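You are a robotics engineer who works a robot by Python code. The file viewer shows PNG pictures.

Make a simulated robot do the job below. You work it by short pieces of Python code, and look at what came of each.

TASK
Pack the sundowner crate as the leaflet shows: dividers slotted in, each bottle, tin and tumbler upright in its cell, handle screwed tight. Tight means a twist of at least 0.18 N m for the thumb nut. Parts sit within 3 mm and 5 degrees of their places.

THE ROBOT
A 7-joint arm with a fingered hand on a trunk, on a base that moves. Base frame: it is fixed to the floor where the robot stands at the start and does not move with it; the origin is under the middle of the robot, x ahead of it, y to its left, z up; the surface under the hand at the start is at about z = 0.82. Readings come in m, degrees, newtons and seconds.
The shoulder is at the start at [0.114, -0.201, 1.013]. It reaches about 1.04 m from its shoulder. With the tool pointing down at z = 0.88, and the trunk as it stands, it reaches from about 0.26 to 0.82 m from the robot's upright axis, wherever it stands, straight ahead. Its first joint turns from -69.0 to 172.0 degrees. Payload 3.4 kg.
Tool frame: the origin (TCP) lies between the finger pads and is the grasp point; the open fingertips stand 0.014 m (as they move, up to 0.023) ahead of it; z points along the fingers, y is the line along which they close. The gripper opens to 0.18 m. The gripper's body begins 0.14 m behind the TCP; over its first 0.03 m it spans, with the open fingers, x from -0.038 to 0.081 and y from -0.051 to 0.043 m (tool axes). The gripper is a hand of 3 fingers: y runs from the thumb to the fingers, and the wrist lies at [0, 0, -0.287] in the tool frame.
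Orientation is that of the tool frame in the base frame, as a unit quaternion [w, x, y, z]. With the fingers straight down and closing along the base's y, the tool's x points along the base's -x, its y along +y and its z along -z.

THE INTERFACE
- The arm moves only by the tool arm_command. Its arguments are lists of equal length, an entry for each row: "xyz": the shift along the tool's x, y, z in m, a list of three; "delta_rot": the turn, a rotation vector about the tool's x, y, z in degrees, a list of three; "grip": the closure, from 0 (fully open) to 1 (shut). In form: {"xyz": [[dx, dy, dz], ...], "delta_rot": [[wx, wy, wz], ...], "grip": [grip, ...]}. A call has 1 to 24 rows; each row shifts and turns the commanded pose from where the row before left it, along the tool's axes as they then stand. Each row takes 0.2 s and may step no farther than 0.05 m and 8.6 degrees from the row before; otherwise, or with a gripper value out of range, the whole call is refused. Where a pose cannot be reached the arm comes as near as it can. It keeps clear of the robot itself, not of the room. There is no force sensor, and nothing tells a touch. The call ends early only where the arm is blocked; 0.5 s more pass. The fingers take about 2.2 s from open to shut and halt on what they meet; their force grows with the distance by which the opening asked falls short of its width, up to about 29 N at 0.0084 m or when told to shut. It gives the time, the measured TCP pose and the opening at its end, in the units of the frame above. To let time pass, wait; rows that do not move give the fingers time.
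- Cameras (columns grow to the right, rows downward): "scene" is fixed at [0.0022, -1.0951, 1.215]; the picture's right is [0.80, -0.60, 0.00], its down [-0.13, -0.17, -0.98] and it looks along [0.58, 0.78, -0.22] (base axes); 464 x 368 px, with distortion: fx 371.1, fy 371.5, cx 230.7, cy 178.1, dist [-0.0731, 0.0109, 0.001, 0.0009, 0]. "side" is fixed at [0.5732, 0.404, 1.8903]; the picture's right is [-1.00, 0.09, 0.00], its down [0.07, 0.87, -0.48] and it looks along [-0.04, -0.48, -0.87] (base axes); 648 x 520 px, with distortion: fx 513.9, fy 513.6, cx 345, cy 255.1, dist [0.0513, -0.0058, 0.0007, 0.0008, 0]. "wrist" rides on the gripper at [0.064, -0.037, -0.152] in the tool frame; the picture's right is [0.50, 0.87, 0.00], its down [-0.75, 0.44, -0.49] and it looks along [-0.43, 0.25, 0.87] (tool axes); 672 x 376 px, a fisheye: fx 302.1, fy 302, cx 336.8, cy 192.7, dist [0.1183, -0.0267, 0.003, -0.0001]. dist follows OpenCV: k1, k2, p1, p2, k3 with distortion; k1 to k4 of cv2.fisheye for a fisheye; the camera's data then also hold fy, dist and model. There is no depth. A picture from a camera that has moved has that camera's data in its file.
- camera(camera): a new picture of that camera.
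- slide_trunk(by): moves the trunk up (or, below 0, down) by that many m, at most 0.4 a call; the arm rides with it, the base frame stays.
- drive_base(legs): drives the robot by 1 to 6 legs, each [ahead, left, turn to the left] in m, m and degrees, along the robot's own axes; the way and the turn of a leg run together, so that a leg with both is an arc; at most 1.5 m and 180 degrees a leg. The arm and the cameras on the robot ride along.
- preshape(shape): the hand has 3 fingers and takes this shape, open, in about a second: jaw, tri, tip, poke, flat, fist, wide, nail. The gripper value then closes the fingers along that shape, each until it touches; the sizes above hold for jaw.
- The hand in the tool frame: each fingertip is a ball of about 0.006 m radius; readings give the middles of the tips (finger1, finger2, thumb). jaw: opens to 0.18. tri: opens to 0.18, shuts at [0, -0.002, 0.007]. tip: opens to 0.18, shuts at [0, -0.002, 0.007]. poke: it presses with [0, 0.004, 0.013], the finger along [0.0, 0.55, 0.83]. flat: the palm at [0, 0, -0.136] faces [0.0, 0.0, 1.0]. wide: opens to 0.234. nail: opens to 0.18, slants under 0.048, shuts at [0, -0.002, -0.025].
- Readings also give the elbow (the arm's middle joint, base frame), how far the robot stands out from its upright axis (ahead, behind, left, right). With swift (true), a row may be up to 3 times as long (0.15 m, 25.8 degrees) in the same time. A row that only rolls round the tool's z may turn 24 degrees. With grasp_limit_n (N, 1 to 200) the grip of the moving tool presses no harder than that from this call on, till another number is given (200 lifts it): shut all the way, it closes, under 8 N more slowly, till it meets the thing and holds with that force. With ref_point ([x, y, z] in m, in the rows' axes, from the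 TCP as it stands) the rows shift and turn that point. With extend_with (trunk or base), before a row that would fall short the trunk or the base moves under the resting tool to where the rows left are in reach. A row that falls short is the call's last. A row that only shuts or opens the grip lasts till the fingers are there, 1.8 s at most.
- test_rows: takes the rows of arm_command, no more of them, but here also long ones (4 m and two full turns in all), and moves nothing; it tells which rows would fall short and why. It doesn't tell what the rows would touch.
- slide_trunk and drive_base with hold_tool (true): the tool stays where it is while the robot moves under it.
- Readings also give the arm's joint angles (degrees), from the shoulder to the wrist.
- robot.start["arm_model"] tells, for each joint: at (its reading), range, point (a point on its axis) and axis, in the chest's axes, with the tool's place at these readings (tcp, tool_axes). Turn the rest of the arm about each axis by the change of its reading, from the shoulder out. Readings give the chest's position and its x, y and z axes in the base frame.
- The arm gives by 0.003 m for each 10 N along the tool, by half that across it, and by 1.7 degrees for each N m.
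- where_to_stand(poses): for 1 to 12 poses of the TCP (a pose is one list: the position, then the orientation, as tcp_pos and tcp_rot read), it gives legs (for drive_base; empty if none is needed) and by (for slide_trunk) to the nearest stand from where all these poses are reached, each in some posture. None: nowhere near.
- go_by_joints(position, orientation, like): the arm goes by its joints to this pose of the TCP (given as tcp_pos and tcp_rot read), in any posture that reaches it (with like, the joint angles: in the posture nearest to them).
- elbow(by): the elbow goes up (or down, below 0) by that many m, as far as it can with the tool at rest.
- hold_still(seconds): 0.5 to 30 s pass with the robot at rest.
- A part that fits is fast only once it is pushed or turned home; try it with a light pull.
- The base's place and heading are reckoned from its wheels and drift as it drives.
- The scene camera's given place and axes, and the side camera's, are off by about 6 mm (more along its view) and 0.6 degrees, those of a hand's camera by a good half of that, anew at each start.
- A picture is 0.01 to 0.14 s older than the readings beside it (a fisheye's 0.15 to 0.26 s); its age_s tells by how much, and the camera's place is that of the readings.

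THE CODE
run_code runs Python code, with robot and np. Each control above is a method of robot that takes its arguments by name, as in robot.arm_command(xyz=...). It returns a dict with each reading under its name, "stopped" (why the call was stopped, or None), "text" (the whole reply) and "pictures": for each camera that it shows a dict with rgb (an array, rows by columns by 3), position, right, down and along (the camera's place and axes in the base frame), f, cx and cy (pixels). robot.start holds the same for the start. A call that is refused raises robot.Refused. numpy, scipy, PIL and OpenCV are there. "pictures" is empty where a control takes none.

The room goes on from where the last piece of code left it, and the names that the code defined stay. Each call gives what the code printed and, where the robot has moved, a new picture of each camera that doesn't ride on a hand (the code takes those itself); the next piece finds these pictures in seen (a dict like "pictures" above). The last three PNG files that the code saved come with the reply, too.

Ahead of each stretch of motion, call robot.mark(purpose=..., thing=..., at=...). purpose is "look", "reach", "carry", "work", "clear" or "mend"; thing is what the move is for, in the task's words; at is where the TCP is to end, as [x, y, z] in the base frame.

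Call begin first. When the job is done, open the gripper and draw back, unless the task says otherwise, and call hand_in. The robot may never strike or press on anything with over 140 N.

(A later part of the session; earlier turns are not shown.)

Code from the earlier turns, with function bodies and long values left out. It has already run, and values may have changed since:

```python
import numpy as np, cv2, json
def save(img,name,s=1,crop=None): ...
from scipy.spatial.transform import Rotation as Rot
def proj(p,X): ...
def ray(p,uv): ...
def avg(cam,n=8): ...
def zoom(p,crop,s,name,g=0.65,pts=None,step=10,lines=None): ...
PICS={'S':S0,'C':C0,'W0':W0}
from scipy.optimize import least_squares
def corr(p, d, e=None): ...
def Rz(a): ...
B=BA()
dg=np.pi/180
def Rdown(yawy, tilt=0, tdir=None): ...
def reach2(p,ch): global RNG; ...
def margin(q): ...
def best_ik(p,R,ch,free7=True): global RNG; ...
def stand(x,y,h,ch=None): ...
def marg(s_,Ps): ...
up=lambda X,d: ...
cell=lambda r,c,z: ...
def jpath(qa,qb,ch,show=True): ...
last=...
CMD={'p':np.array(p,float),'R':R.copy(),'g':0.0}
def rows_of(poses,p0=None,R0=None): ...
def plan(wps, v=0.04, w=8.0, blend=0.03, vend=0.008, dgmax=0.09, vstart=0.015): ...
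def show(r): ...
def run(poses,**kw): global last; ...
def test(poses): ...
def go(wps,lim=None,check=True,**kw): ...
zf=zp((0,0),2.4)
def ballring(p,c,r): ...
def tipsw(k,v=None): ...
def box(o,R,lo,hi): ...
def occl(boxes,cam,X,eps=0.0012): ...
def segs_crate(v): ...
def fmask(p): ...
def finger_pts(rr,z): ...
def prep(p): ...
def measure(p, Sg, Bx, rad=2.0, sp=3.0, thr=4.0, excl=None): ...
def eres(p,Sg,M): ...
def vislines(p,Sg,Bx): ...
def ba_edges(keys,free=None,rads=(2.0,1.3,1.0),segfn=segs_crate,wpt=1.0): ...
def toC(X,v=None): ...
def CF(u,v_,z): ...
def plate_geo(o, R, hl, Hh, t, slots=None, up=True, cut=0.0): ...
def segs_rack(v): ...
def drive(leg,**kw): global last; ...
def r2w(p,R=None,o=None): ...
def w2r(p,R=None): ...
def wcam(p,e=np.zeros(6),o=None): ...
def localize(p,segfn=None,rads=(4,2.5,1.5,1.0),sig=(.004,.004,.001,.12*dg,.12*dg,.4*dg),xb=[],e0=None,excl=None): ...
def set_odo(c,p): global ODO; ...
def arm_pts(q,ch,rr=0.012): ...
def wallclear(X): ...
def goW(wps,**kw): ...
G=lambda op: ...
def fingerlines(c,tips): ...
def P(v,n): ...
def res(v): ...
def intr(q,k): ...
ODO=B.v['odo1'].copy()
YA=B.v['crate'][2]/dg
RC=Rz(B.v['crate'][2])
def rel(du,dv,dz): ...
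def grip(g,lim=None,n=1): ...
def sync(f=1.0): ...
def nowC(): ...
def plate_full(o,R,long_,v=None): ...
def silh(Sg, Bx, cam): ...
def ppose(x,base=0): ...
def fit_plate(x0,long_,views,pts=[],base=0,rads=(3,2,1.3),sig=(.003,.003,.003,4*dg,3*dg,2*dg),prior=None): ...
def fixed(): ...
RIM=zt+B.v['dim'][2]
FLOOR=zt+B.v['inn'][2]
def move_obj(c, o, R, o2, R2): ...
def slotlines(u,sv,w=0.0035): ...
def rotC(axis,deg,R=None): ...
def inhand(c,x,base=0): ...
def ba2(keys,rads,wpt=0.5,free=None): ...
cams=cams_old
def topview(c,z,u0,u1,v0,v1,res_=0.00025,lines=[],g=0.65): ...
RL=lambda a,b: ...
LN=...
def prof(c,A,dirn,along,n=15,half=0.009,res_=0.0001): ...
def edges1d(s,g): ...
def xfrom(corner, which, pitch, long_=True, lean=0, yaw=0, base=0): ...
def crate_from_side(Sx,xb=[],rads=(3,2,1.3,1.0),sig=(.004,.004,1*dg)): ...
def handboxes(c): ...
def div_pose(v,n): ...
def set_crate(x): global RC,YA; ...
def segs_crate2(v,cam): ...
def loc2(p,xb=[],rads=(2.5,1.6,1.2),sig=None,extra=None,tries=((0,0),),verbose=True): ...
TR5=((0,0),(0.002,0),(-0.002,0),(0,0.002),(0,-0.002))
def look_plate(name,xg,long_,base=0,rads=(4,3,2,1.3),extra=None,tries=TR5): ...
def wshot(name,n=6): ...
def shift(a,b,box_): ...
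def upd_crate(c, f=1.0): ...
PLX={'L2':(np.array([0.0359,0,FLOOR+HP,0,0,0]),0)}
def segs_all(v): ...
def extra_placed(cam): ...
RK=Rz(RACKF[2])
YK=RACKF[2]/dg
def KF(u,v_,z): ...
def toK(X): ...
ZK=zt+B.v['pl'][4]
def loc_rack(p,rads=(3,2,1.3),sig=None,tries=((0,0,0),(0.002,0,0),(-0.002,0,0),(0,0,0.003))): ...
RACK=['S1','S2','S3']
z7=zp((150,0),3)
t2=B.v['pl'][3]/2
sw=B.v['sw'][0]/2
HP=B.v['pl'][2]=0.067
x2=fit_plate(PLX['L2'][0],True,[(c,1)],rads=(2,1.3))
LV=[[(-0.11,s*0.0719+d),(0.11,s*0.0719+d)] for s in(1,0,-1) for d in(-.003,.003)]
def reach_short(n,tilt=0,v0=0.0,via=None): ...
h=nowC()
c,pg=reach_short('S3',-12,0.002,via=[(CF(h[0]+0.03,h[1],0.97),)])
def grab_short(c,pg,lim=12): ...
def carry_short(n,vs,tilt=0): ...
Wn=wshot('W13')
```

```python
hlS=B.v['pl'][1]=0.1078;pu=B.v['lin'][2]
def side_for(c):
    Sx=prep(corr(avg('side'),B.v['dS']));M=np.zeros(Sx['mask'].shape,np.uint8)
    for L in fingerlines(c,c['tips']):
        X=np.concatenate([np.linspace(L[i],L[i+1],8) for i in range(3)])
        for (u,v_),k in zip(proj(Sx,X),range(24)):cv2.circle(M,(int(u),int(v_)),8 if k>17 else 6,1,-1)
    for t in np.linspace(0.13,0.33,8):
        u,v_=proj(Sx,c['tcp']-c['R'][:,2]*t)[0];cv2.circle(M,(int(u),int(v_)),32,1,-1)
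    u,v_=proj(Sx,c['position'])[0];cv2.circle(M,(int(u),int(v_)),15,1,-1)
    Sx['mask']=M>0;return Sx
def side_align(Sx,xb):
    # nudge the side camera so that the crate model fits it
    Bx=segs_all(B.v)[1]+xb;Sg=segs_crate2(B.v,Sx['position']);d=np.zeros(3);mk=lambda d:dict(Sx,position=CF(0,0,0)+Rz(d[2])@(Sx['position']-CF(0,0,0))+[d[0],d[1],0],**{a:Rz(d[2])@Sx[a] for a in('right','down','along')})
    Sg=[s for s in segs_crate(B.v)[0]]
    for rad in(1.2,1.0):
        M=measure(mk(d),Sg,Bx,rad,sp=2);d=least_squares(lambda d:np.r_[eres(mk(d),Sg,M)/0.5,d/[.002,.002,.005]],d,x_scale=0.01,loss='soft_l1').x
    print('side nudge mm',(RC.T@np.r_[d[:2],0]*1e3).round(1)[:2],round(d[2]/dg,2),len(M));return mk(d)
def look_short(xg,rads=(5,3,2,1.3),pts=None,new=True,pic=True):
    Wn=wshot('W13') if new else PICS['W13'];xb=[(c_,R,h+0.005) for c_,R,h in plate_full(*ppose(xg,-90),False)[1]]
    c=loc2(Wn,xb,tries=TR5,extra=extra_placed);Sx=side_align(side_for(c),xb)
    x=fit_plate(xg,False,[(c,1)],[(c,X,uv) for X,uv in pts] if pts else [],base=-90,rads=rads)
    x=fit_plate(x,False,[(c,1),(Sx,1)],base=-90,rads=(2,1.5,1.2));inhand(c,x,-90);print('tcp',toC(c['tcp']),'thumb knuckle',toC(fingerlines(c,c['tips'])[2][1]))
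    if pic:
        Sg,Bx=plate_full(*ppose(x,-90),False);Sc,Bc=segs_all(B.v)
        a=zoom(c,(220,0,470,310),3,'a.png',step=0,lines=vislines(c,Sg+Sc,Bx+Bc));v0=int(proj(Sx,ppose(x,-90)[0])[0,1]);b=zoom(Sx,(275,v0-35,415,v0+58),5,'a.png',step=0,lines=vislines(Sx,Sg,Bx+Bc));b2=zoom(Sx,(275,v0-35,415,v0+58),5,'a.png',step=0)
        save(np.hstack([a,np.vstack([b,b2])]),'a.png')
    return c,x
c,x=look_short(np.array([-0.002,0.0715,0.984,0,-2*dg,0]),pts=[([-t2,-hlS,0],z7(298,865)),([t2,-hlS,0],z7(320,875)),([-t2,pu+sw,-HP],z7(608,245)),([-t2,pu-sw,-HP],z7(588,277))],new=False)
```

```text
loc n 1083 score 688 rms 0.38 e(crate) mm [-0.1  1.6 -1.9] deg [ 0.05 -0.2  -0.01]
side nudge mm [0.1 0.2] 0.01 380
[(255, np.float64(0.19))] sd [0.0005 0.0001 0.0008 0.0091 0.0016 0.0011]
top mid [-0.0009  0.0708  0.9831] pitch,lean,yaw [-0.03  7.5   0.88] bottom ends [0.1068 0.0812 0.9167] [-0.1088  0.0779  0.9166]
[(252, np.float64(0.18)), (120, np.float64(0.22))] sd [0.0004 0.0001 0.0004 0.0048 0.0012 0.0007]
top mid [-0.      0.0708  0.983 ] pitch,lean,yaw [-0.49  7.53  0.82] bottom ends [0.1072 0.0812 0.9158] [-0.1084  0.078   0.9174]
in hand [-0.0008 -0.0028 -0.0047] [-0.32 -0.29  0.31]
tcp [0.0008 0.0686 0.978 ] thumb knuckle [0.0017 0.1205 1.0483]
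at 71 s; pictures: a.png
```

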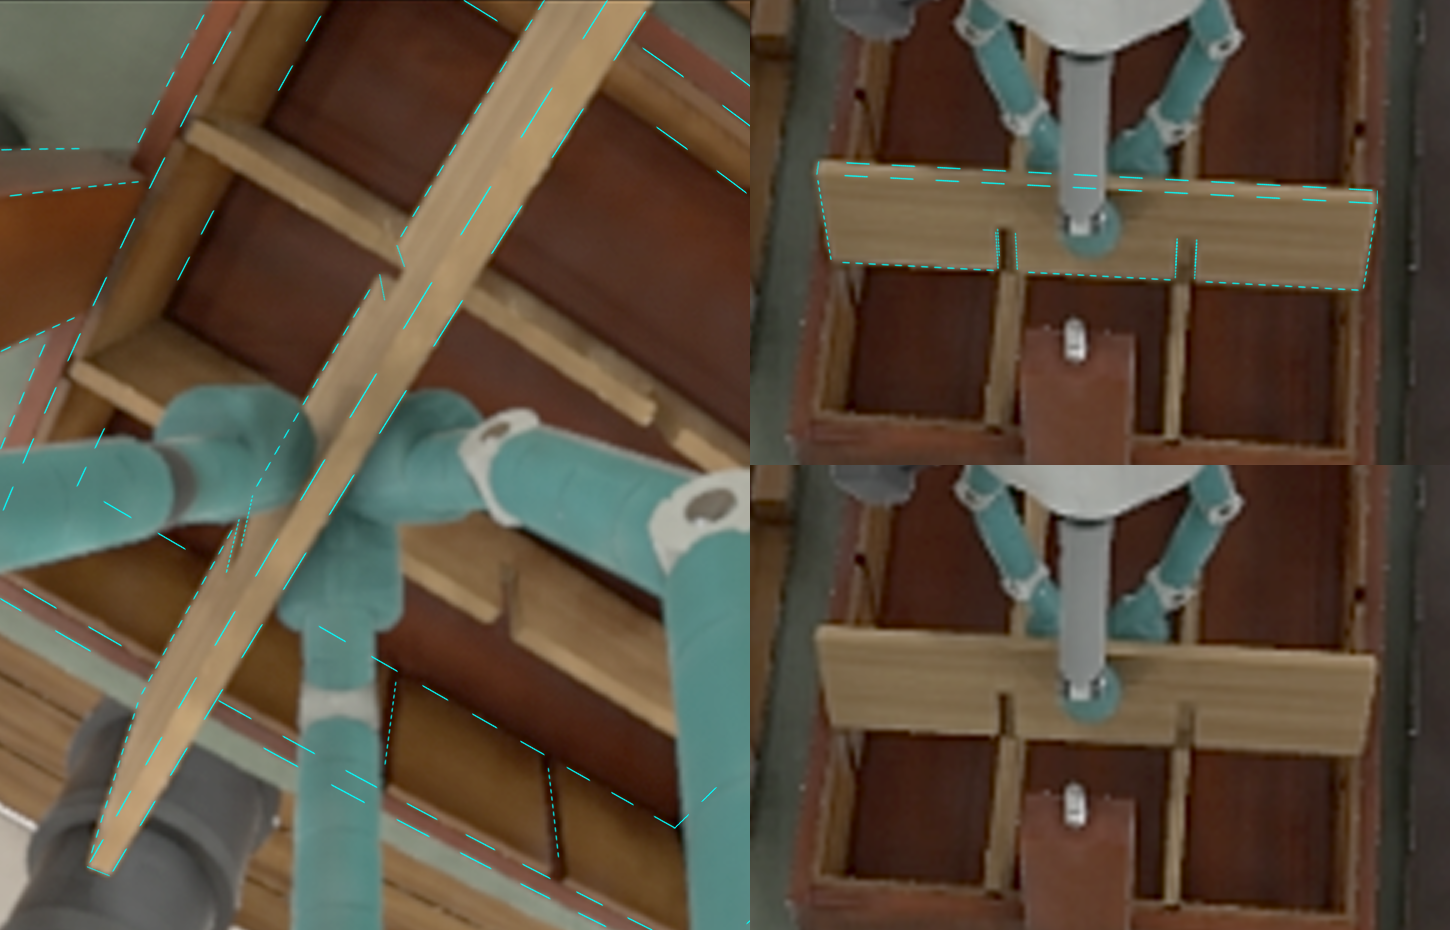

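```python
def in_tool_plane(c,uv,xpl):
    d=c['R'].T@ray(c,uv)[0];o=c['R'].T@(c['position']-c['tcp']);return o+d*(xpl-o[0])/d[0]
for nm,uv in[('disc',z7(78,480)),('outer',z7(12,490)),('inner',z7(146,490))]:print('closed',nm,in_tool_plane(c,uv,0.007))
cw=cams(B.v)['W5']
for nm,uv in[('disc',zf(400,378)),('outer',zf(338,390))]:print('21 mm',nm,in_tool_plane(cw,uv,0.007))
```

```text
closed disc [ 0.007  -0.0577 -0.0696]
closed outer [ 0.007  -0.0617 -0.0763]
closed inner [ 0.007  -0.0515 -0.0656]
21 mm disc [ 0.007  -0.0604 -0.07  ]
21 mm outer [ 0.007  -0.0647 -0.0782]
at 71 s; pictures: none, as the robot has not moved
```

```python
def aim_short(c,x,vs,dz=0.003,pitch=1.5):
    xt=xfrom([-0.1073,vs,RIM+dz],-1,pitch,False,base=-90)
    p_,R_=move_obj(c,*ppose(x,-90),*ppose(xt,-90));go([(p_,R_)],w=1.6,v=0.005,vstart=0.004,vend=0.003,check=False);return xt
xt=aim_short(c,x,0.0717)
c,x=look_short(xt)
```

```text
t 72.6 tcp [0.5463, -0.0061, 0.9668] err mm [ 1.1 -1.2 -0.1] deg [-0.06  0.25  0.08] open 0.0049 q [127.9, 25.2, -124.4, 114.9, -68.5, 62.4, -4.8] stopped None
loc n 1044 score 648 rms 0.37 e(crate) mm [ 1.8  1.6 -1. ] deg [ 0.05 -0.1   0.05]
side nudge mm [0.1 0. ] -0.0 367
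[(252, np.float64(0.22))] sd [0.0006 0.0002 0.0011 0.01   0.0022 0.0018]
top mid [-0.0029  0.0723  0.9698] pitch,lean,yaw [ 1.92  0.57 -0.36] bottom ends [0.1071 0.0722 0.9065] [-0.1084  0.0736  0.8992]
[(252, np.float64(0.2)), (102, np.float64(0.19))] sd [0.0004 0.0001 0.0005 0.0061 0.0014 0.0012]
top mid [-0.0002  0.0727  0.9722] pitch,lean,yaw [ 1.91  0.38 -0.36] bottom ends [0.1098 0.0725 0.9089] [-0.1057  0.0739  0.9017]
in hand [-0.0009 -0.0029 -0.0054] [ 0.01 -0.16  0.36]
tcp [0.0009 0.0698 0.9669] thumb knuckle [0.0008 0.1302 1.03  ]
at 73 s; pictures: scene, side, a.png
```

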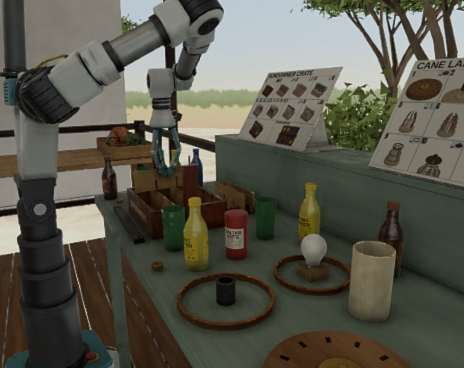

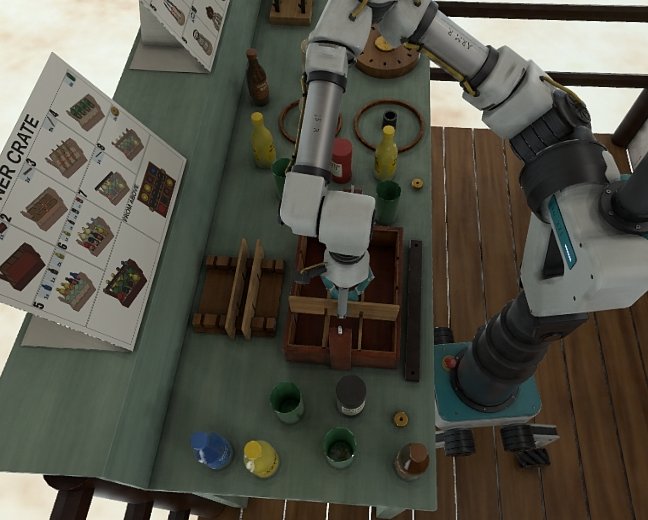

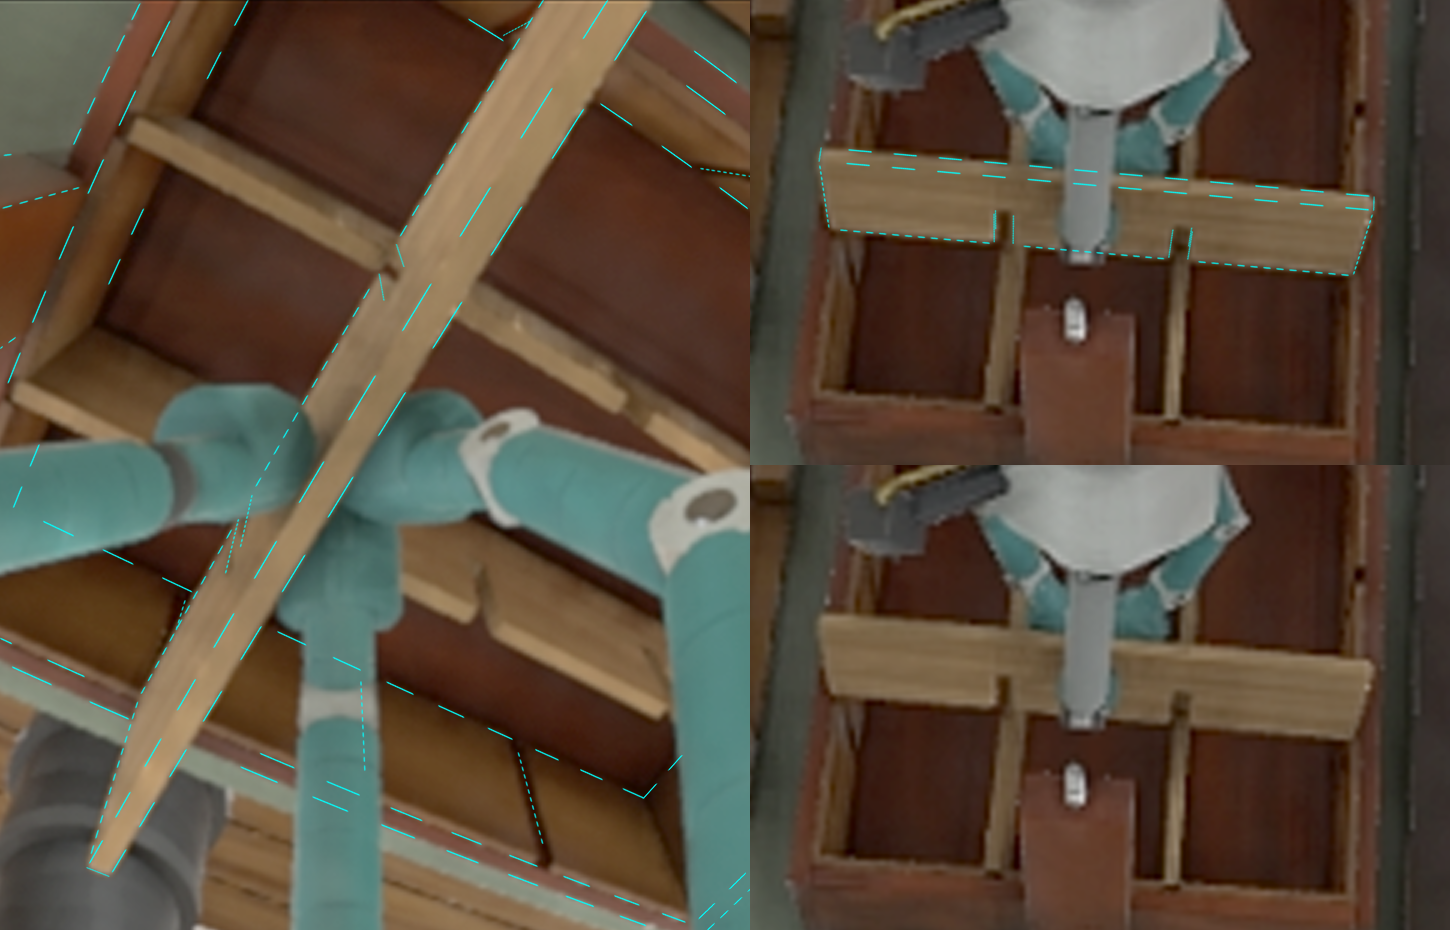

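```python
go([(rel(-0.0018,-0.0026,-0.0005),rotC([0,0,1],0.45))],v=0.002,vstart=0.002,vend=0.002,check=False)
c,x=look_short(x+[-0.0015,-0.0012,0,0,0,0.3*dg],pic=False)
```

```text
t 73.3 tcp [0.5444, -0.0088, 0.9675] err mm [ 1.4 -1.6  1.1] deg [-0.06  0.36 -0.03] open 0.0049 q [127.9, 25.6, -124.4, 115.3, -68.6, 62.4, -5.2] stopped None
loc n 1050 score 644 rms 0.38 e(crate) mm [ 0.3  1.9 -1.2] deg [-0.02 -0.21 -0.34]
side nudge mm [0.1 0.1] 0.0 372
[(251, np.float64(0.26))] sd [0.0007 0.0002 0.001  0.0101 0.002  0.0019]
top mid [-0.0018  0.0713  0.9711] pitch,lean,yaw [ 1.91  0.38 -0.22] bottom ends [0.1082 0.0713 0.9078] [-0.1073  0.0722  0.9006]
[(248, np.float64(0.23)), (102, np.float64(0.22))] sd [0.0004 0.0001 0.0005 0.0062 0.0014 0.0012]
top mid [-0.0012  0.0713  0.9715] pitch,lean,yaw [ 1.65  0.36 -0.26] bottom ends [0.1085 0.0713 0.9076] [-0.107   0.0722  0.9014]
in hand [-0.0008 -0.0029 -0.0052] [-0.28 -0.12  0.3 ]
tcp [-0.0002  0.0685  0.9662] thumb knuckle [-0.0005  0.1289  1.0293]
at 73 s; pictures: scene, side
```

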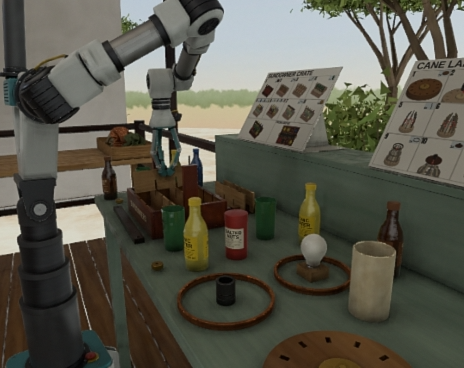

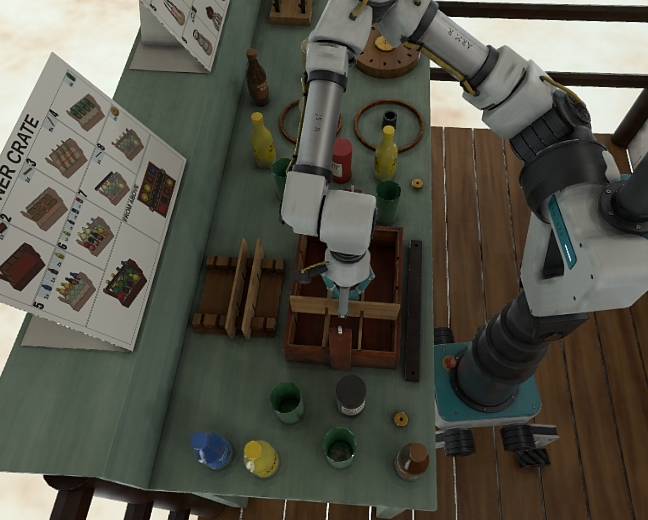

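```python
go([(rel(-0.0005,-0.0003,-0.0075),rotC([0,0,1],0.15))],v=0.003,vstart=0.002,vend=0.003,check=False)
c,x=look_short(x+[0,0,-0.007,0,0,0],pic=False)
```

```text
t 74.3 tcp [0.5427, -0.009, 0.962] err mm [ 0.2 -1.6  3.1] deg [-0.06  0.36 -0.07] open 0.0051 q [127.4, 25.5, -124.7, 115.5, -69.4, 61.8, -4.8] stopped None
loc n 1083 score 664 rms 0.39 e(crate) mm [ 1.8 -1.   0.3] deg [-0.04 -0.15  0.02]
side nudge mm [ 0.1 -0. ] -0.01 367
[(255, np.float64(0.23))] sd [0.0006 0.0002 0.0009 0.0095 0.0019 0.0018]
top mid [-0.0016  0.0692  0.9657] pitch,lean,yaw [-0.1   0.96 -0.22] bottom ends [0.106  0.0699 0.8985] [-0.1095  0.0707  0.8989]
[(252, np.float64(0.22)), (103, np.float64(0.2))] sd [0.0005 0.0001 0.0005 0.0061 0.0014 0.0012]
top mid [-0.001   0.0692  0.9661] pitch,lean,yaw [-0.19  0.94 -0.24] bottom ends [0.1066 0.0699 0.8988] [-0.109   0.0708  0.8995]
in hand [-0.     -0.0027 -0.0055] [-2.07  0.4  -0.02]
tcp [-0.0008  0.0665  0.9606] thumb knuckle [-0.0014  0.1269  1.0238]
at 74 s; pictures: scene, side
```

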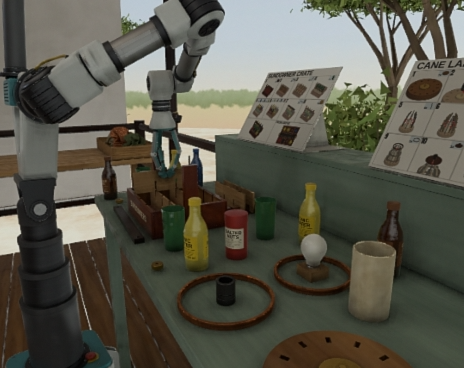

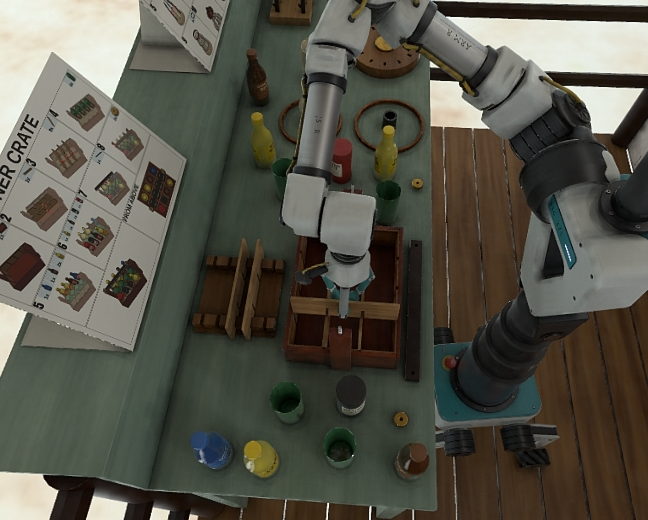

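```python
robot.mark(purpose='mend',thing='short divider',at=[float(a) for a in CF(0,0.069,0.95)])
Rn=rotC([0,0,1],0.22)
go([(rel(0.0008,0.0010,0.012),Rn),(rel(0.0008,0.0010,0.0058),)],v=0.005,vstart=0.004,vend=0.003,blend=0,check=False)
c,x=look_short(np.array([-0.001,0.0712,0.970,1.7*dg,0.3*dg,0]),pic=False)
```

```text
t 75.5 tcp [0.5435, -0.0086, 0.966] err mm [ 0.1 -2.1  1.3] deg [-0.09  0.13  0.06] open 0.005 q [127.7, 25.6, -124.2, 115.5, -69.1, 62.5, -5.1] stopped None
loc n 1048 score 642 rms 0.39 e(crate) mm [1.5 1.6 1.7] deg [-0.04 -0.31  0.04]
side nudge mm [0.1 0.1] 0.0 375
[(254, np.float64(0.26))] sd [0.0007 0.0002 0.001  0.0099 0.002  0.0019]
top mid [-0.0025  0.0699  0.9708] pitch,lean,yaw [1.53 0.76 0.45] bottom ends [0.107  0.0716 0.9067] [-0.1085  0.0699  0.9009]
[(249, np.float64(0.23)), (103, np.float64(0.24))] sd [0.0004 0.0001 0.0005 0.0061 0.0014 0.0012]
top mid [-0.002   0.0699  0.9708] pitch,lean,yaw [1.32 0.79 0.41] bottom ends [0.1073 0.0715 0.9063] [-0.1082  0.0701  0.9013]
in hand [-0.0008 -0.0025 -0.0042] [-0.81  0.37  0.21]
tcp [-0.001   0.0674  0.9665] thumb knuckle [-0.0023  0.1279  1.0296]
at 76 s; pictures: scene, side
```

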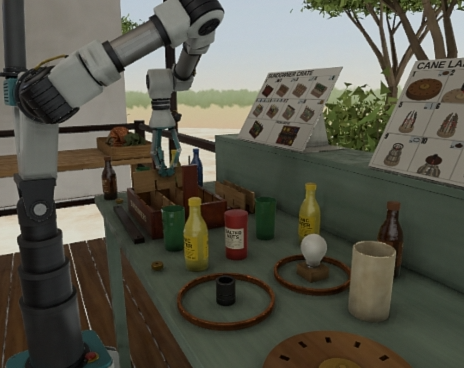

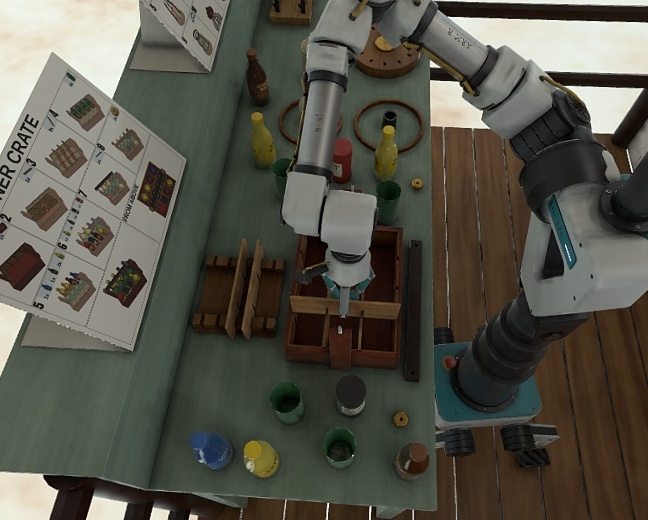

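```python
go([(rel(0.0007,0.0013,-0.001),rotC([0,0,1],-0.45))],v=0.001,vstart=0.001,vend=0.001,check=False)
c,x=look_short(x+[0.0005,0.001,-0.001,0,0,-0.3*dg],pic=False)
```

```text
t 76.5 tcp [0.5445, -0.0065, 0.9641] err mm [ 0.2 -1.1  0.4] deg [-0.08  0.13  0.05] open 0.005 q [127.9, 25.0, -125.1, 115.3, -68.8, 61.6, -4.9] stopped None
loc n 1086 score 652 rms 0.39 e(crate) mm [ 1.5  0.1 -0.7] deg [ 0.13 -0.19  0.12]
side nudge mm [0.1 0. ] -0.01 367
[(252, np.float64(0.24))] sd [0.0007 0.0002 0.001  0.0099 0.002  0.0019]
top mid [-0.0019  0.071   0.9683] pitch,lean,yaw [ 1.73  0.77 -0.04] bottom ends [0.1079 0.0718 0.9046] [-0.1076  0.072   0.8981]
[(251, np.float64(0.22)), (103, np.float64(0.19))] sd [0.0004 0.0001 0.0005 0.0061 0.0014 0.0012]
top mid [-0.0012  0.0711  0.9688] pitch,lean,yaw [ 1.7   0.74 -0.05] bottom ends [0.1085 0.0719 0.9051] [-0.107   0.0721  0.8987]
in hand [-0.0009 -0.0027 -0.0052] [-0.31  0.28  0.29]
tcp [-0.0002  0.0684  0.9636] thumb knuckle [-0.0007  0.1288  1.0267]
at 76 s; pictures: scene, side
```

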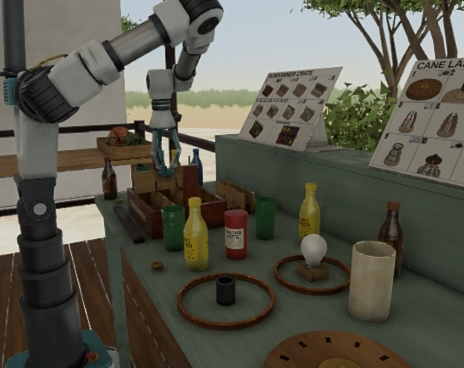

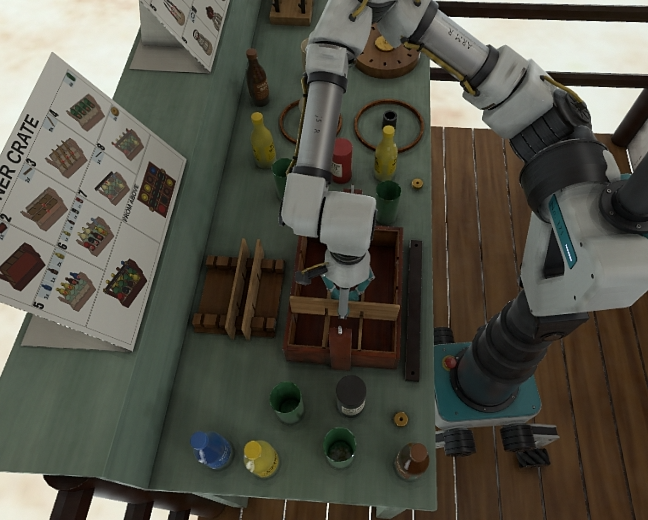

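```python
go([(rel(-0.0002,0.0,-0.0045),)],v=0.002,vstart=0.002,vend=0.002,check=False)
c,x=look_short(x+[0,0,-0.004,0,0,0],pic=False)
```

```text
t 77.5 tcp [0.5449, -0.0072, 0.9595] err mm [ 0.8 -1.9  0.3] deg [0.04 0.12 0.05] open 0.005 q [127.5, 24.8, -125.3, 115.2, -69.2, 61.1, -4.6] stopped None
loc n 1071 score 647 rms 0.39 e(crate) mm [2.3 1.4 0.3] deg [ 0.18 -0.14 -0.02]
side nudge mm [ 0.1 -0. ] -0.01 373
[(255, np.float64(0.24))] sd [0.0007 0.0002 0.0009 0.0095 0.002  0.0018]
top mid [-0.0018  0.0715  0.9645] pitch,lean,yaw [ 1.69  0.87 -0.09] bottom ends [0.1079 0.0723 0.9007] [-0.1076  0.0727  0.8944]
[(251, np.float64(0.21)), (103, np.float64(0.18))] sd [0.0004 0.0001 0.0005 0.0061 0.0014 0.0012]
top mid [-0.001   0.0714  0.9641] pitch,lean,yaw [ 1.21  0.94 -0.19] bottom ends [0.1082 0.0721 0.8993] [-0.1074  0.0729  0.8948]
in hand [-0.0006 -0.0026 -0.0045] [-0.72  0.38  0.21]
tcp [-0.0003  0.0689  0.9596] thumb knuckle [-0.0007  0.1292  1.0228]
at 77 s; pictures: scene, side
```

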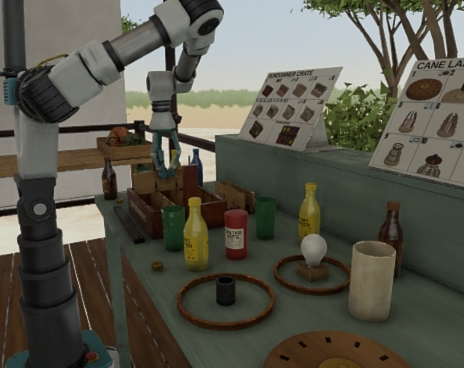

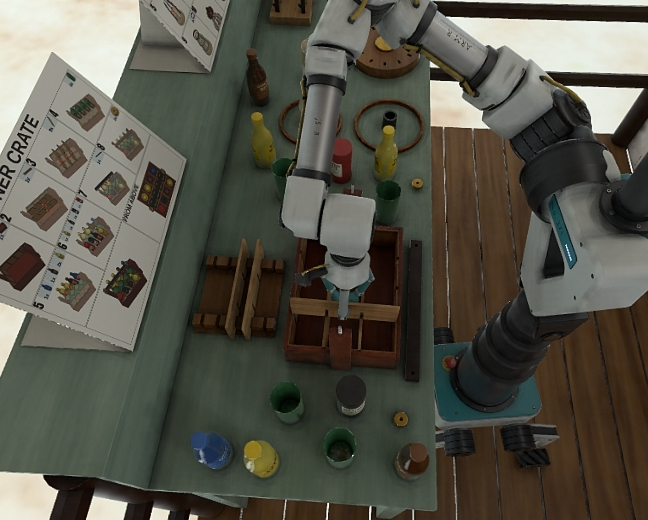

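```python
robot.mark(purpose='carry',thing='short divider',at=[float(a) for a in CF(0,0.069,0.95)])
go([(rel(-0.0002,-0.0001,-0.008),)],v=0.003,vstart=0.002,vend=0.003,check=False)
c,x=look_short(x+[0,0,-0.007,0,0,0],pic=False)
```

```text
t 78.5 tcp [0.5446, -0.0072, 0.9512] err mm [ 0.7 -1.8  0. ] deg [0.04 0.12 0.05] open 0.005 q [126.8, 24.5, -125.7, 115.4, -70.2, 60.5, -3.9] stopped None
loc n 1112 score 634 rms 0.42 e(crate) mm [1.2 0.7 0.1] deg [ 0.12 -0.23  0.01]
side nudge mm [0.1 0.1] -0.01 375
[(252, np.float64(0.2))] sd [0.0006 0.0002 0.0009 0.0099 0.002  0.0019]
top mid [-0.0016  0.0715  0.9567] pitch,lean,yaw [ 1.77  0.81 -0.04] bottom ends [0.1082 0.0723 0.8931] [-0.1073  0.0725  0.8864]
[(250, np.float64(0.2)), (99, np.float64(0.2))] sd [0.0004 0.0001 0.0005 0.0063 0.0014 0.0013]
top mid [-0.0014  0.0713  0.956 ] pitch,lean,yaw [ 1.4   0.89 -0.12] bottom ends [0.108  0.0721 0.8917] [-0.1075  0.0726  0.8864]
in hand [-0.0009 -0.0026 -0.0045] [-0.61  0.39  0.23]
tcp [-0.0003  0.0688  0.9516] thumb knuckle [-0.0009  0.1292  1.0147]
at 78 s; pictures: scene, side
```

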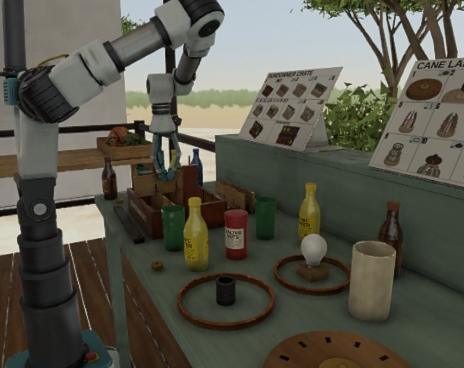

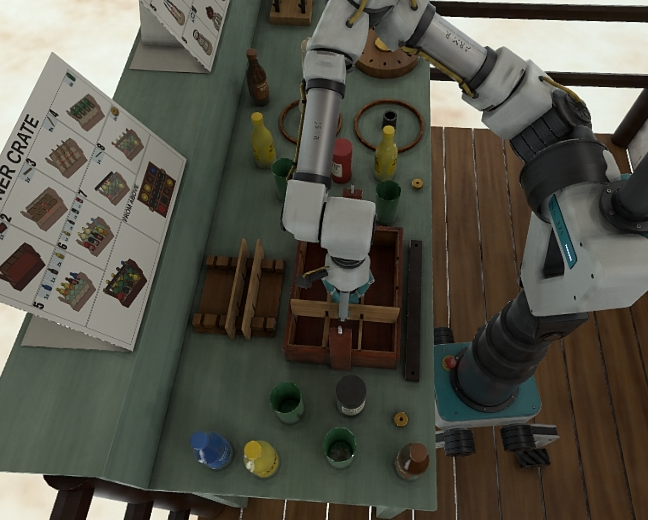

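```python
go([(rel(0,0,-0.005),)],v=0.003,vstart=0.003,vend=0.003,check=False)
robot.mark(purpose='clear',thing='short divider',at=[float(a) for a in r2w(CMD['p'])])
grip(G(0.021))
Wn=wshot('W13');Sx,Cx=fixed();a=zoom(Wn,(170,0,520,310),2.5,'a.png',step=0);b=zoom(Sx,(275,220,415,375),5,'a.png',step=0);save(np.hstack([a,b]),'a.png');zoom(Cx,(120,160,230,245),7,'c.png',step=0);
```

```text
t 79.2 tcp [0.5444, -0.0072, 0.9482] err mm [ 0.5 -1.8  2. ] deg [0.04 0.12 0.05] open 0.005 q [126.3, 24.4, -125.9, 115.4, -70.7, 60.1, -3.7] stopped None
t 80.5 tcp [0.5444, -0.0073, 0.9482] err mm [ 0.5 -1.9  2. ] deg [0.04 0.12 0.05] open 0.0211 q [126.3, 24.4, -126.0, 115.4, -70.8, 60.1, -3.7] stopped None
at 81 s; pictures: scene, side, a.png, c.png
```

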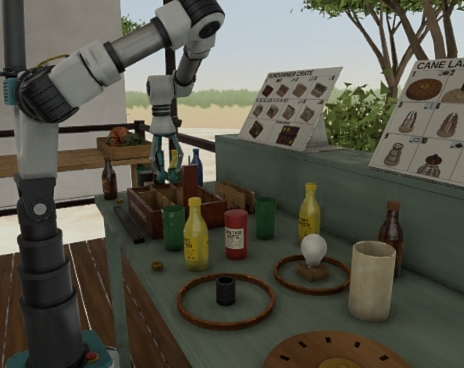

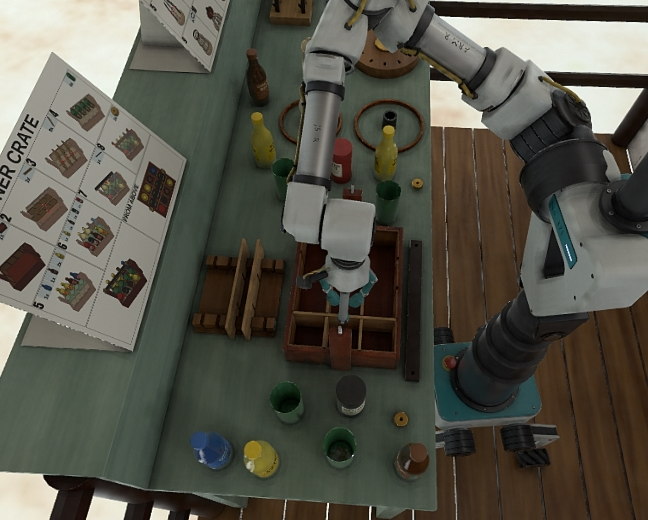

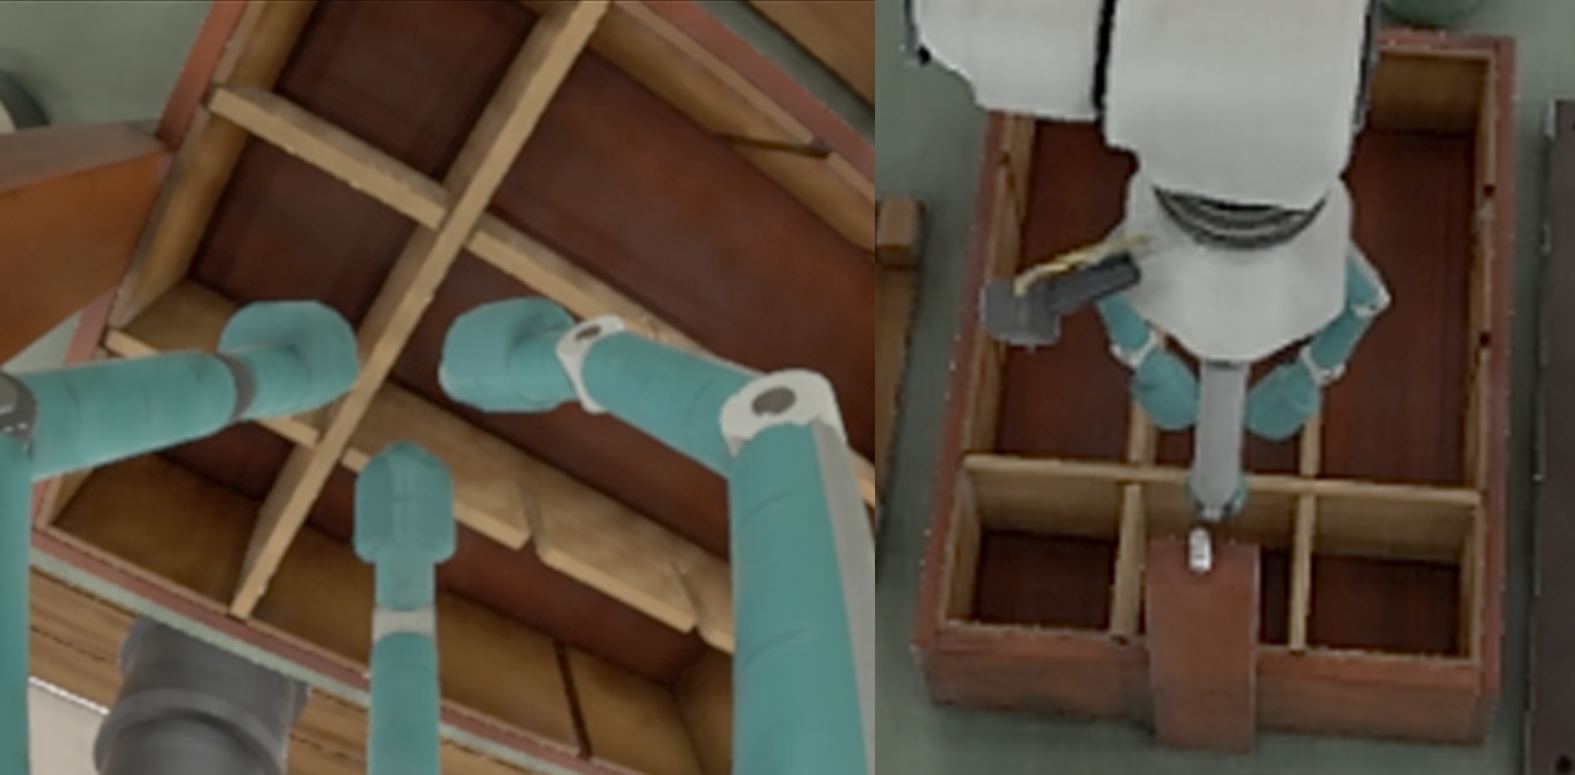

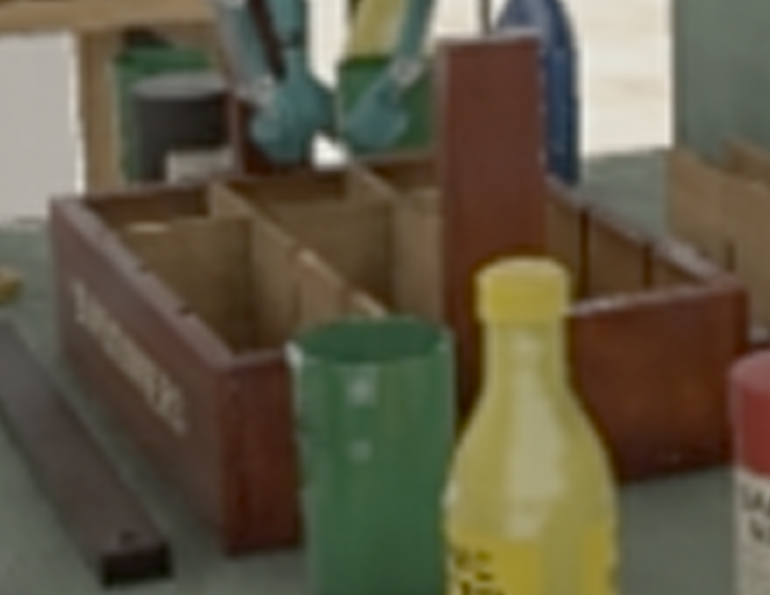

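```python
import inspect
PLX['S3']=(np.array([0,0.0719,FLOOR+HP,0,0,0]),-90)
print(RACK, PLX.keys())
```

```text
['S1', 'S2'] dict_keys(['L2', 'L1', 'S3'])
at 81 s; pictures: none, as the robot has not moved
```

```python
print(nowC(),YA,YK,B.v['dS2'],B.v['dS1'])
Rm=Rdown(YA-55)
c,pg=reach_short('S2',0,0.002,via=[(CF(0.003,0.062,0.965),None,None,0.02),(CF(0.04,0.04,0.985),Rdown(YA-80)),(CF(0.12,0.012,0.985),Rdown(YA-35))])
```

```text
[-0.0024  0.0695  0.9462] -9.202116565321106 -8.766474146205612 [0.2066 0.0001 0.0012 0.    ] [ 0.2407  0.0002  0.0002 -0.0006]
t 84.5 tcp [0.744, -0.0997, 0.9217] err mm [-0.1 -1.   0.6] deg [ 0.16 -0.01  0.09] open 0.0204 q [108.5, 31.0, -117.0, 79.2, -73.0, 74.5, -128.5] stopped None
rack loc n 283 score 218 rms 0.28 e mm [0.4 0.9 1.6] deg [ 0.11 -0.07  0.13]
tcp [0.2117 0.0012 0.9236] want [0.2108 0.002  0.8911] 
tips [[ 0.2203  0.0147  0.9165]
 [ 0.22   -0.0129  0.9162]
 [ 0.1947  0.0011  0.9166]] plate 0.2065512987836869 0.8950617966518672
at 84 s; pictures: scene, side, a.png
```

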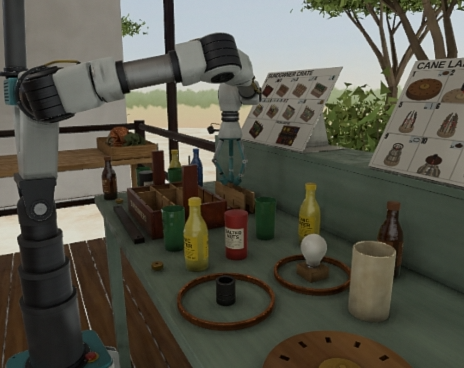

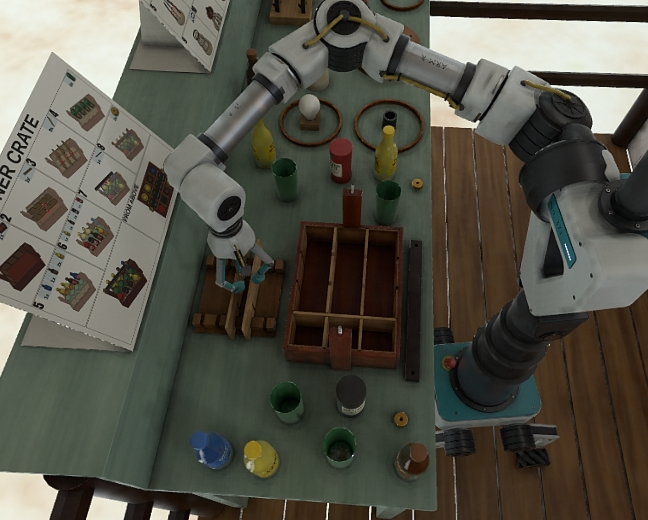

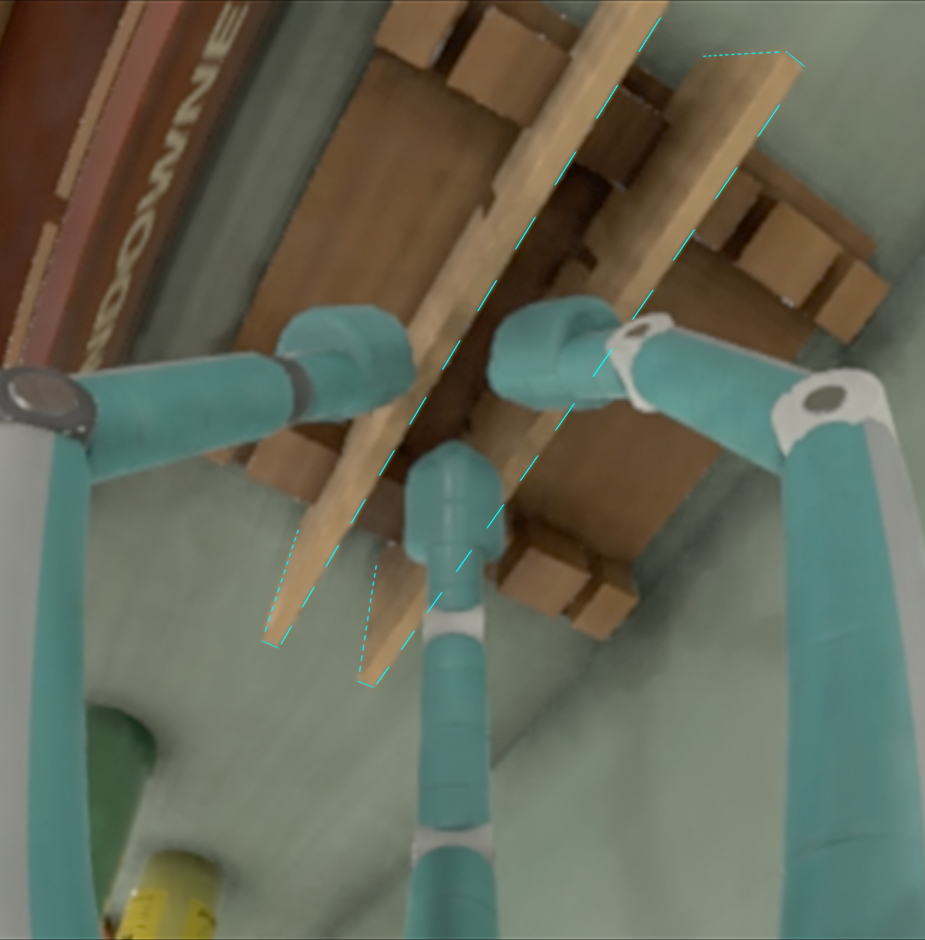

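```python
grab_short(c,pg)
carry_short('S2',0.0)
c,x=look_short(np.array([-0.001,0.0,0.984,0,0,0]))
```

```text
t 85.5 tcp [0.7446, -0.1005, 0.8899] err mm [ 1.2 -2.7  0.8] deg [ 0.    0.   -0.08] open 0.0204 q [104.4, 30.4, -117.6, 78.4, -75.3, 71.3, -128.1] stopped None
t 86.7 tcp [0.7445, -0.1006, 0.8897] err mm [ 1.1 -2.8  0.6] deg [ 0.16 -0.01 -0.08] open 0.006 q [104.3, 30.5, -117.6, 78.5, -75.3, 71.2, -128.0] stopped None
[[0.0051, 0.004, 0.0068], [-0.0041, 0.0039, 0.0072], [0.0008, -0.0093, 0.0057]]
t 91.5 tcp [0.535, -0.0783, 0.9791] err mm [ 0.3 -2.   1.1] deg [0.01 0.11 0.22] open 0.0058 q [127.8, 38.1, -124.1, 119.3, -70.7, 68.7, -11.6] stopped None
[[0.0042, 0.0036, 0.0064], [-0.0041, 0.0039, 0.0072], [0.0008, -0.0093, 0.0057]]
loc n 1003 score 554 rms 0.45 e(crate) mm [ 2.4  1.1 -0.1] deg [ 0.04 -0.2  -0.01]
side nudge mm [-0.   0.2] -0.02 356
[(253, np.float64(0.24))] sd [0.0004 0.0002 0.0009 0.0079 0.002  0.0017]
top mid [-0.0007 -0.0017  0.9846] pitch,lean,yaw [0.63 2.22 0.22] bottom ends [0.1079 0.0012 0.9188] [-0.1077  0.0005  0.9164]
[(247, np.float64(0.21)), (111, np.float64(0.24))] sd [0.0004 0.0001 0.0005 0.0051 0.0014 0.0012]
top mid [ 0.     -0.0019  0.9838] pitch,lean,yaw [0.15 2.34 0.11] bottom ends [0.108  0.001  0.9172] [-0.1076  0.0006  0.9166]
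in hand [-0.0019 -0.0015 -0.0049] [ 0.19  2.35 -0.02]
tcp [ 0.0019 -0.0034  0.9789] thumb knuckle [0.0071 0.0575 1.0416]
at 91 s; pictures: scene, side, a.png
```

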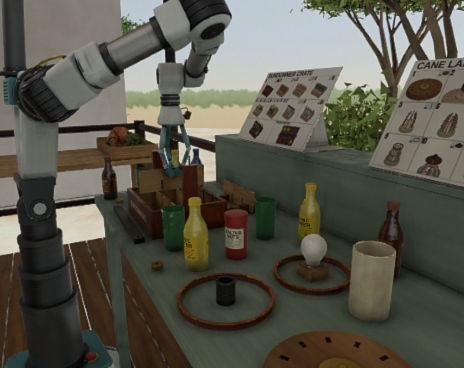

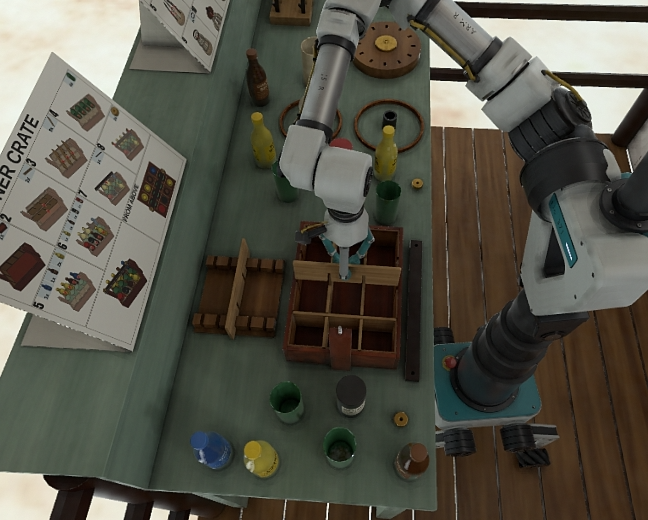

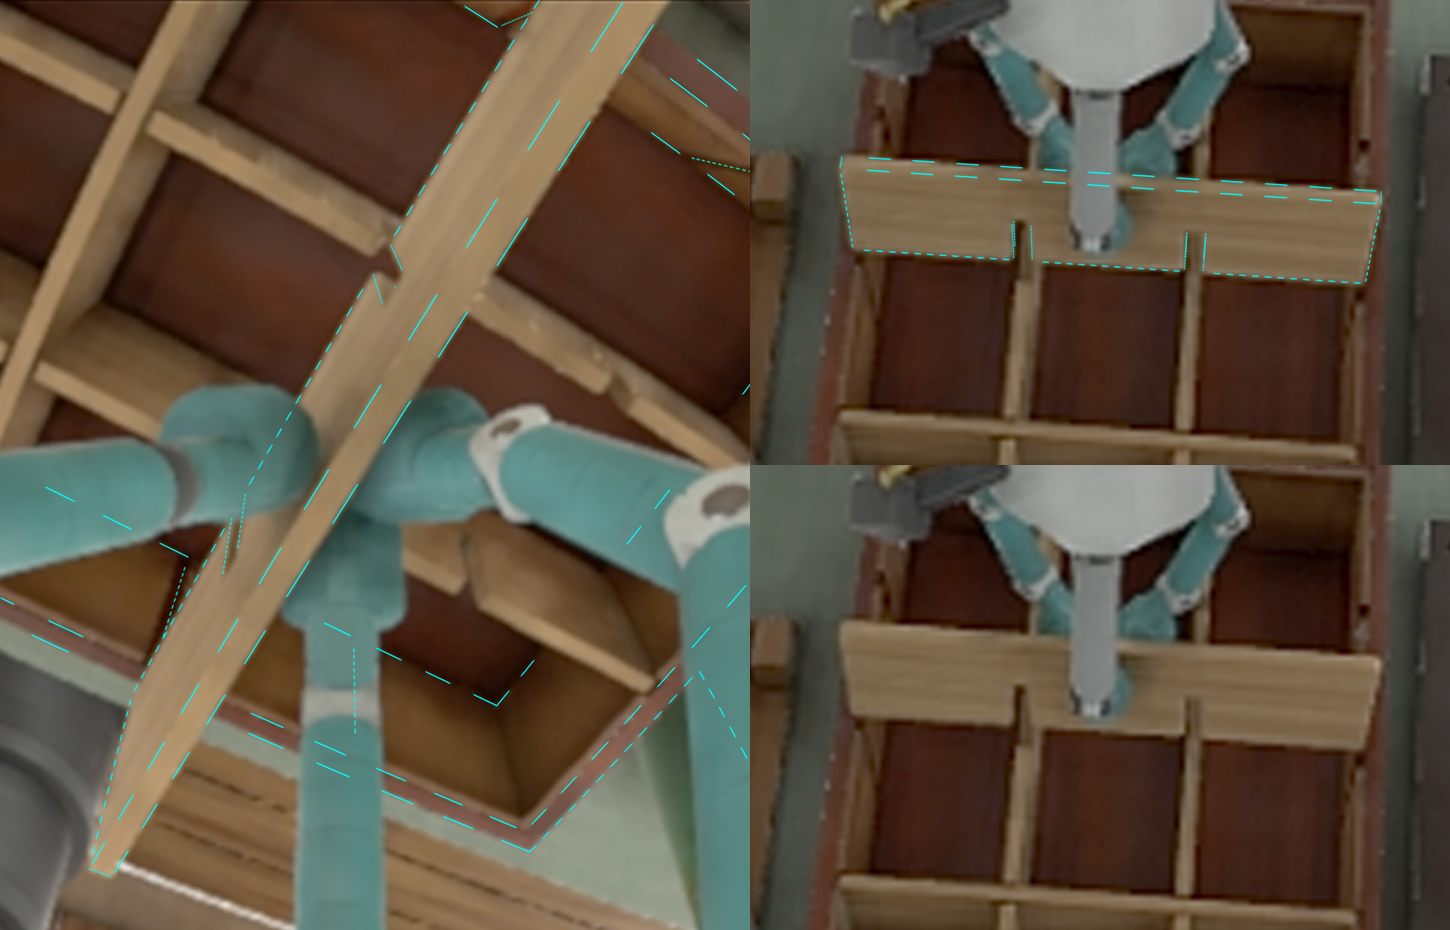

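```python
xt=aim_short(c,x,-0.0002)
c,x=look_short(xt)
```

```text
t 92.6 tcp [0.5325, -0.076, 0.9663] err mm [-1.2 -1.4  0.5] deg [-0.21 -0.09  0.24] open 0.0058 q [127.3, 34.9, -124.7, 119.6, -72.9, 68.5, -8.2] stopped None
loc n 984 score 579 rms 0.42 e(crate) mm [ 1.2  1.4 -0.8] deg [ 0.15 -0.09 -0.06]
side nudge mm [0.  0.2] 0.0 358
[(257, np.float64(0.25))] sd [0.0005 0.0003 0.0009 0.0087 0.0022 0.0021]
top mid [-0.0014  0.0017  0.9747] pitch,lean,yaw [ 2.1  -0.45  0.29] bottom ends [0.1088 0.0017 0.9117] [-0.1066  0.0006  0.9038]
[(254, np.float64(0.24)), (105, np.float64(0.19))] sd [0.0004 0.0001 0.0005 0.0057 0.0015 0.0014]
top mid [-0.0012  0.001   0.972 ] pitch,lean,yaw [ 1.56 -0.14  0.13] bottom ends [0.1084 0.0011 0.9079] [-0.1071  0.0006  0.9021]
in hand [-0.0013 -0.0019 -0.0066] [ 0.17  2.22 -0.04]
tcp [ 0.0003 -0.0011  0.9655] thumb knuckle [0.0039 0.0622 1.0257]
at 93 s; pictures: scene, side, a.png
```

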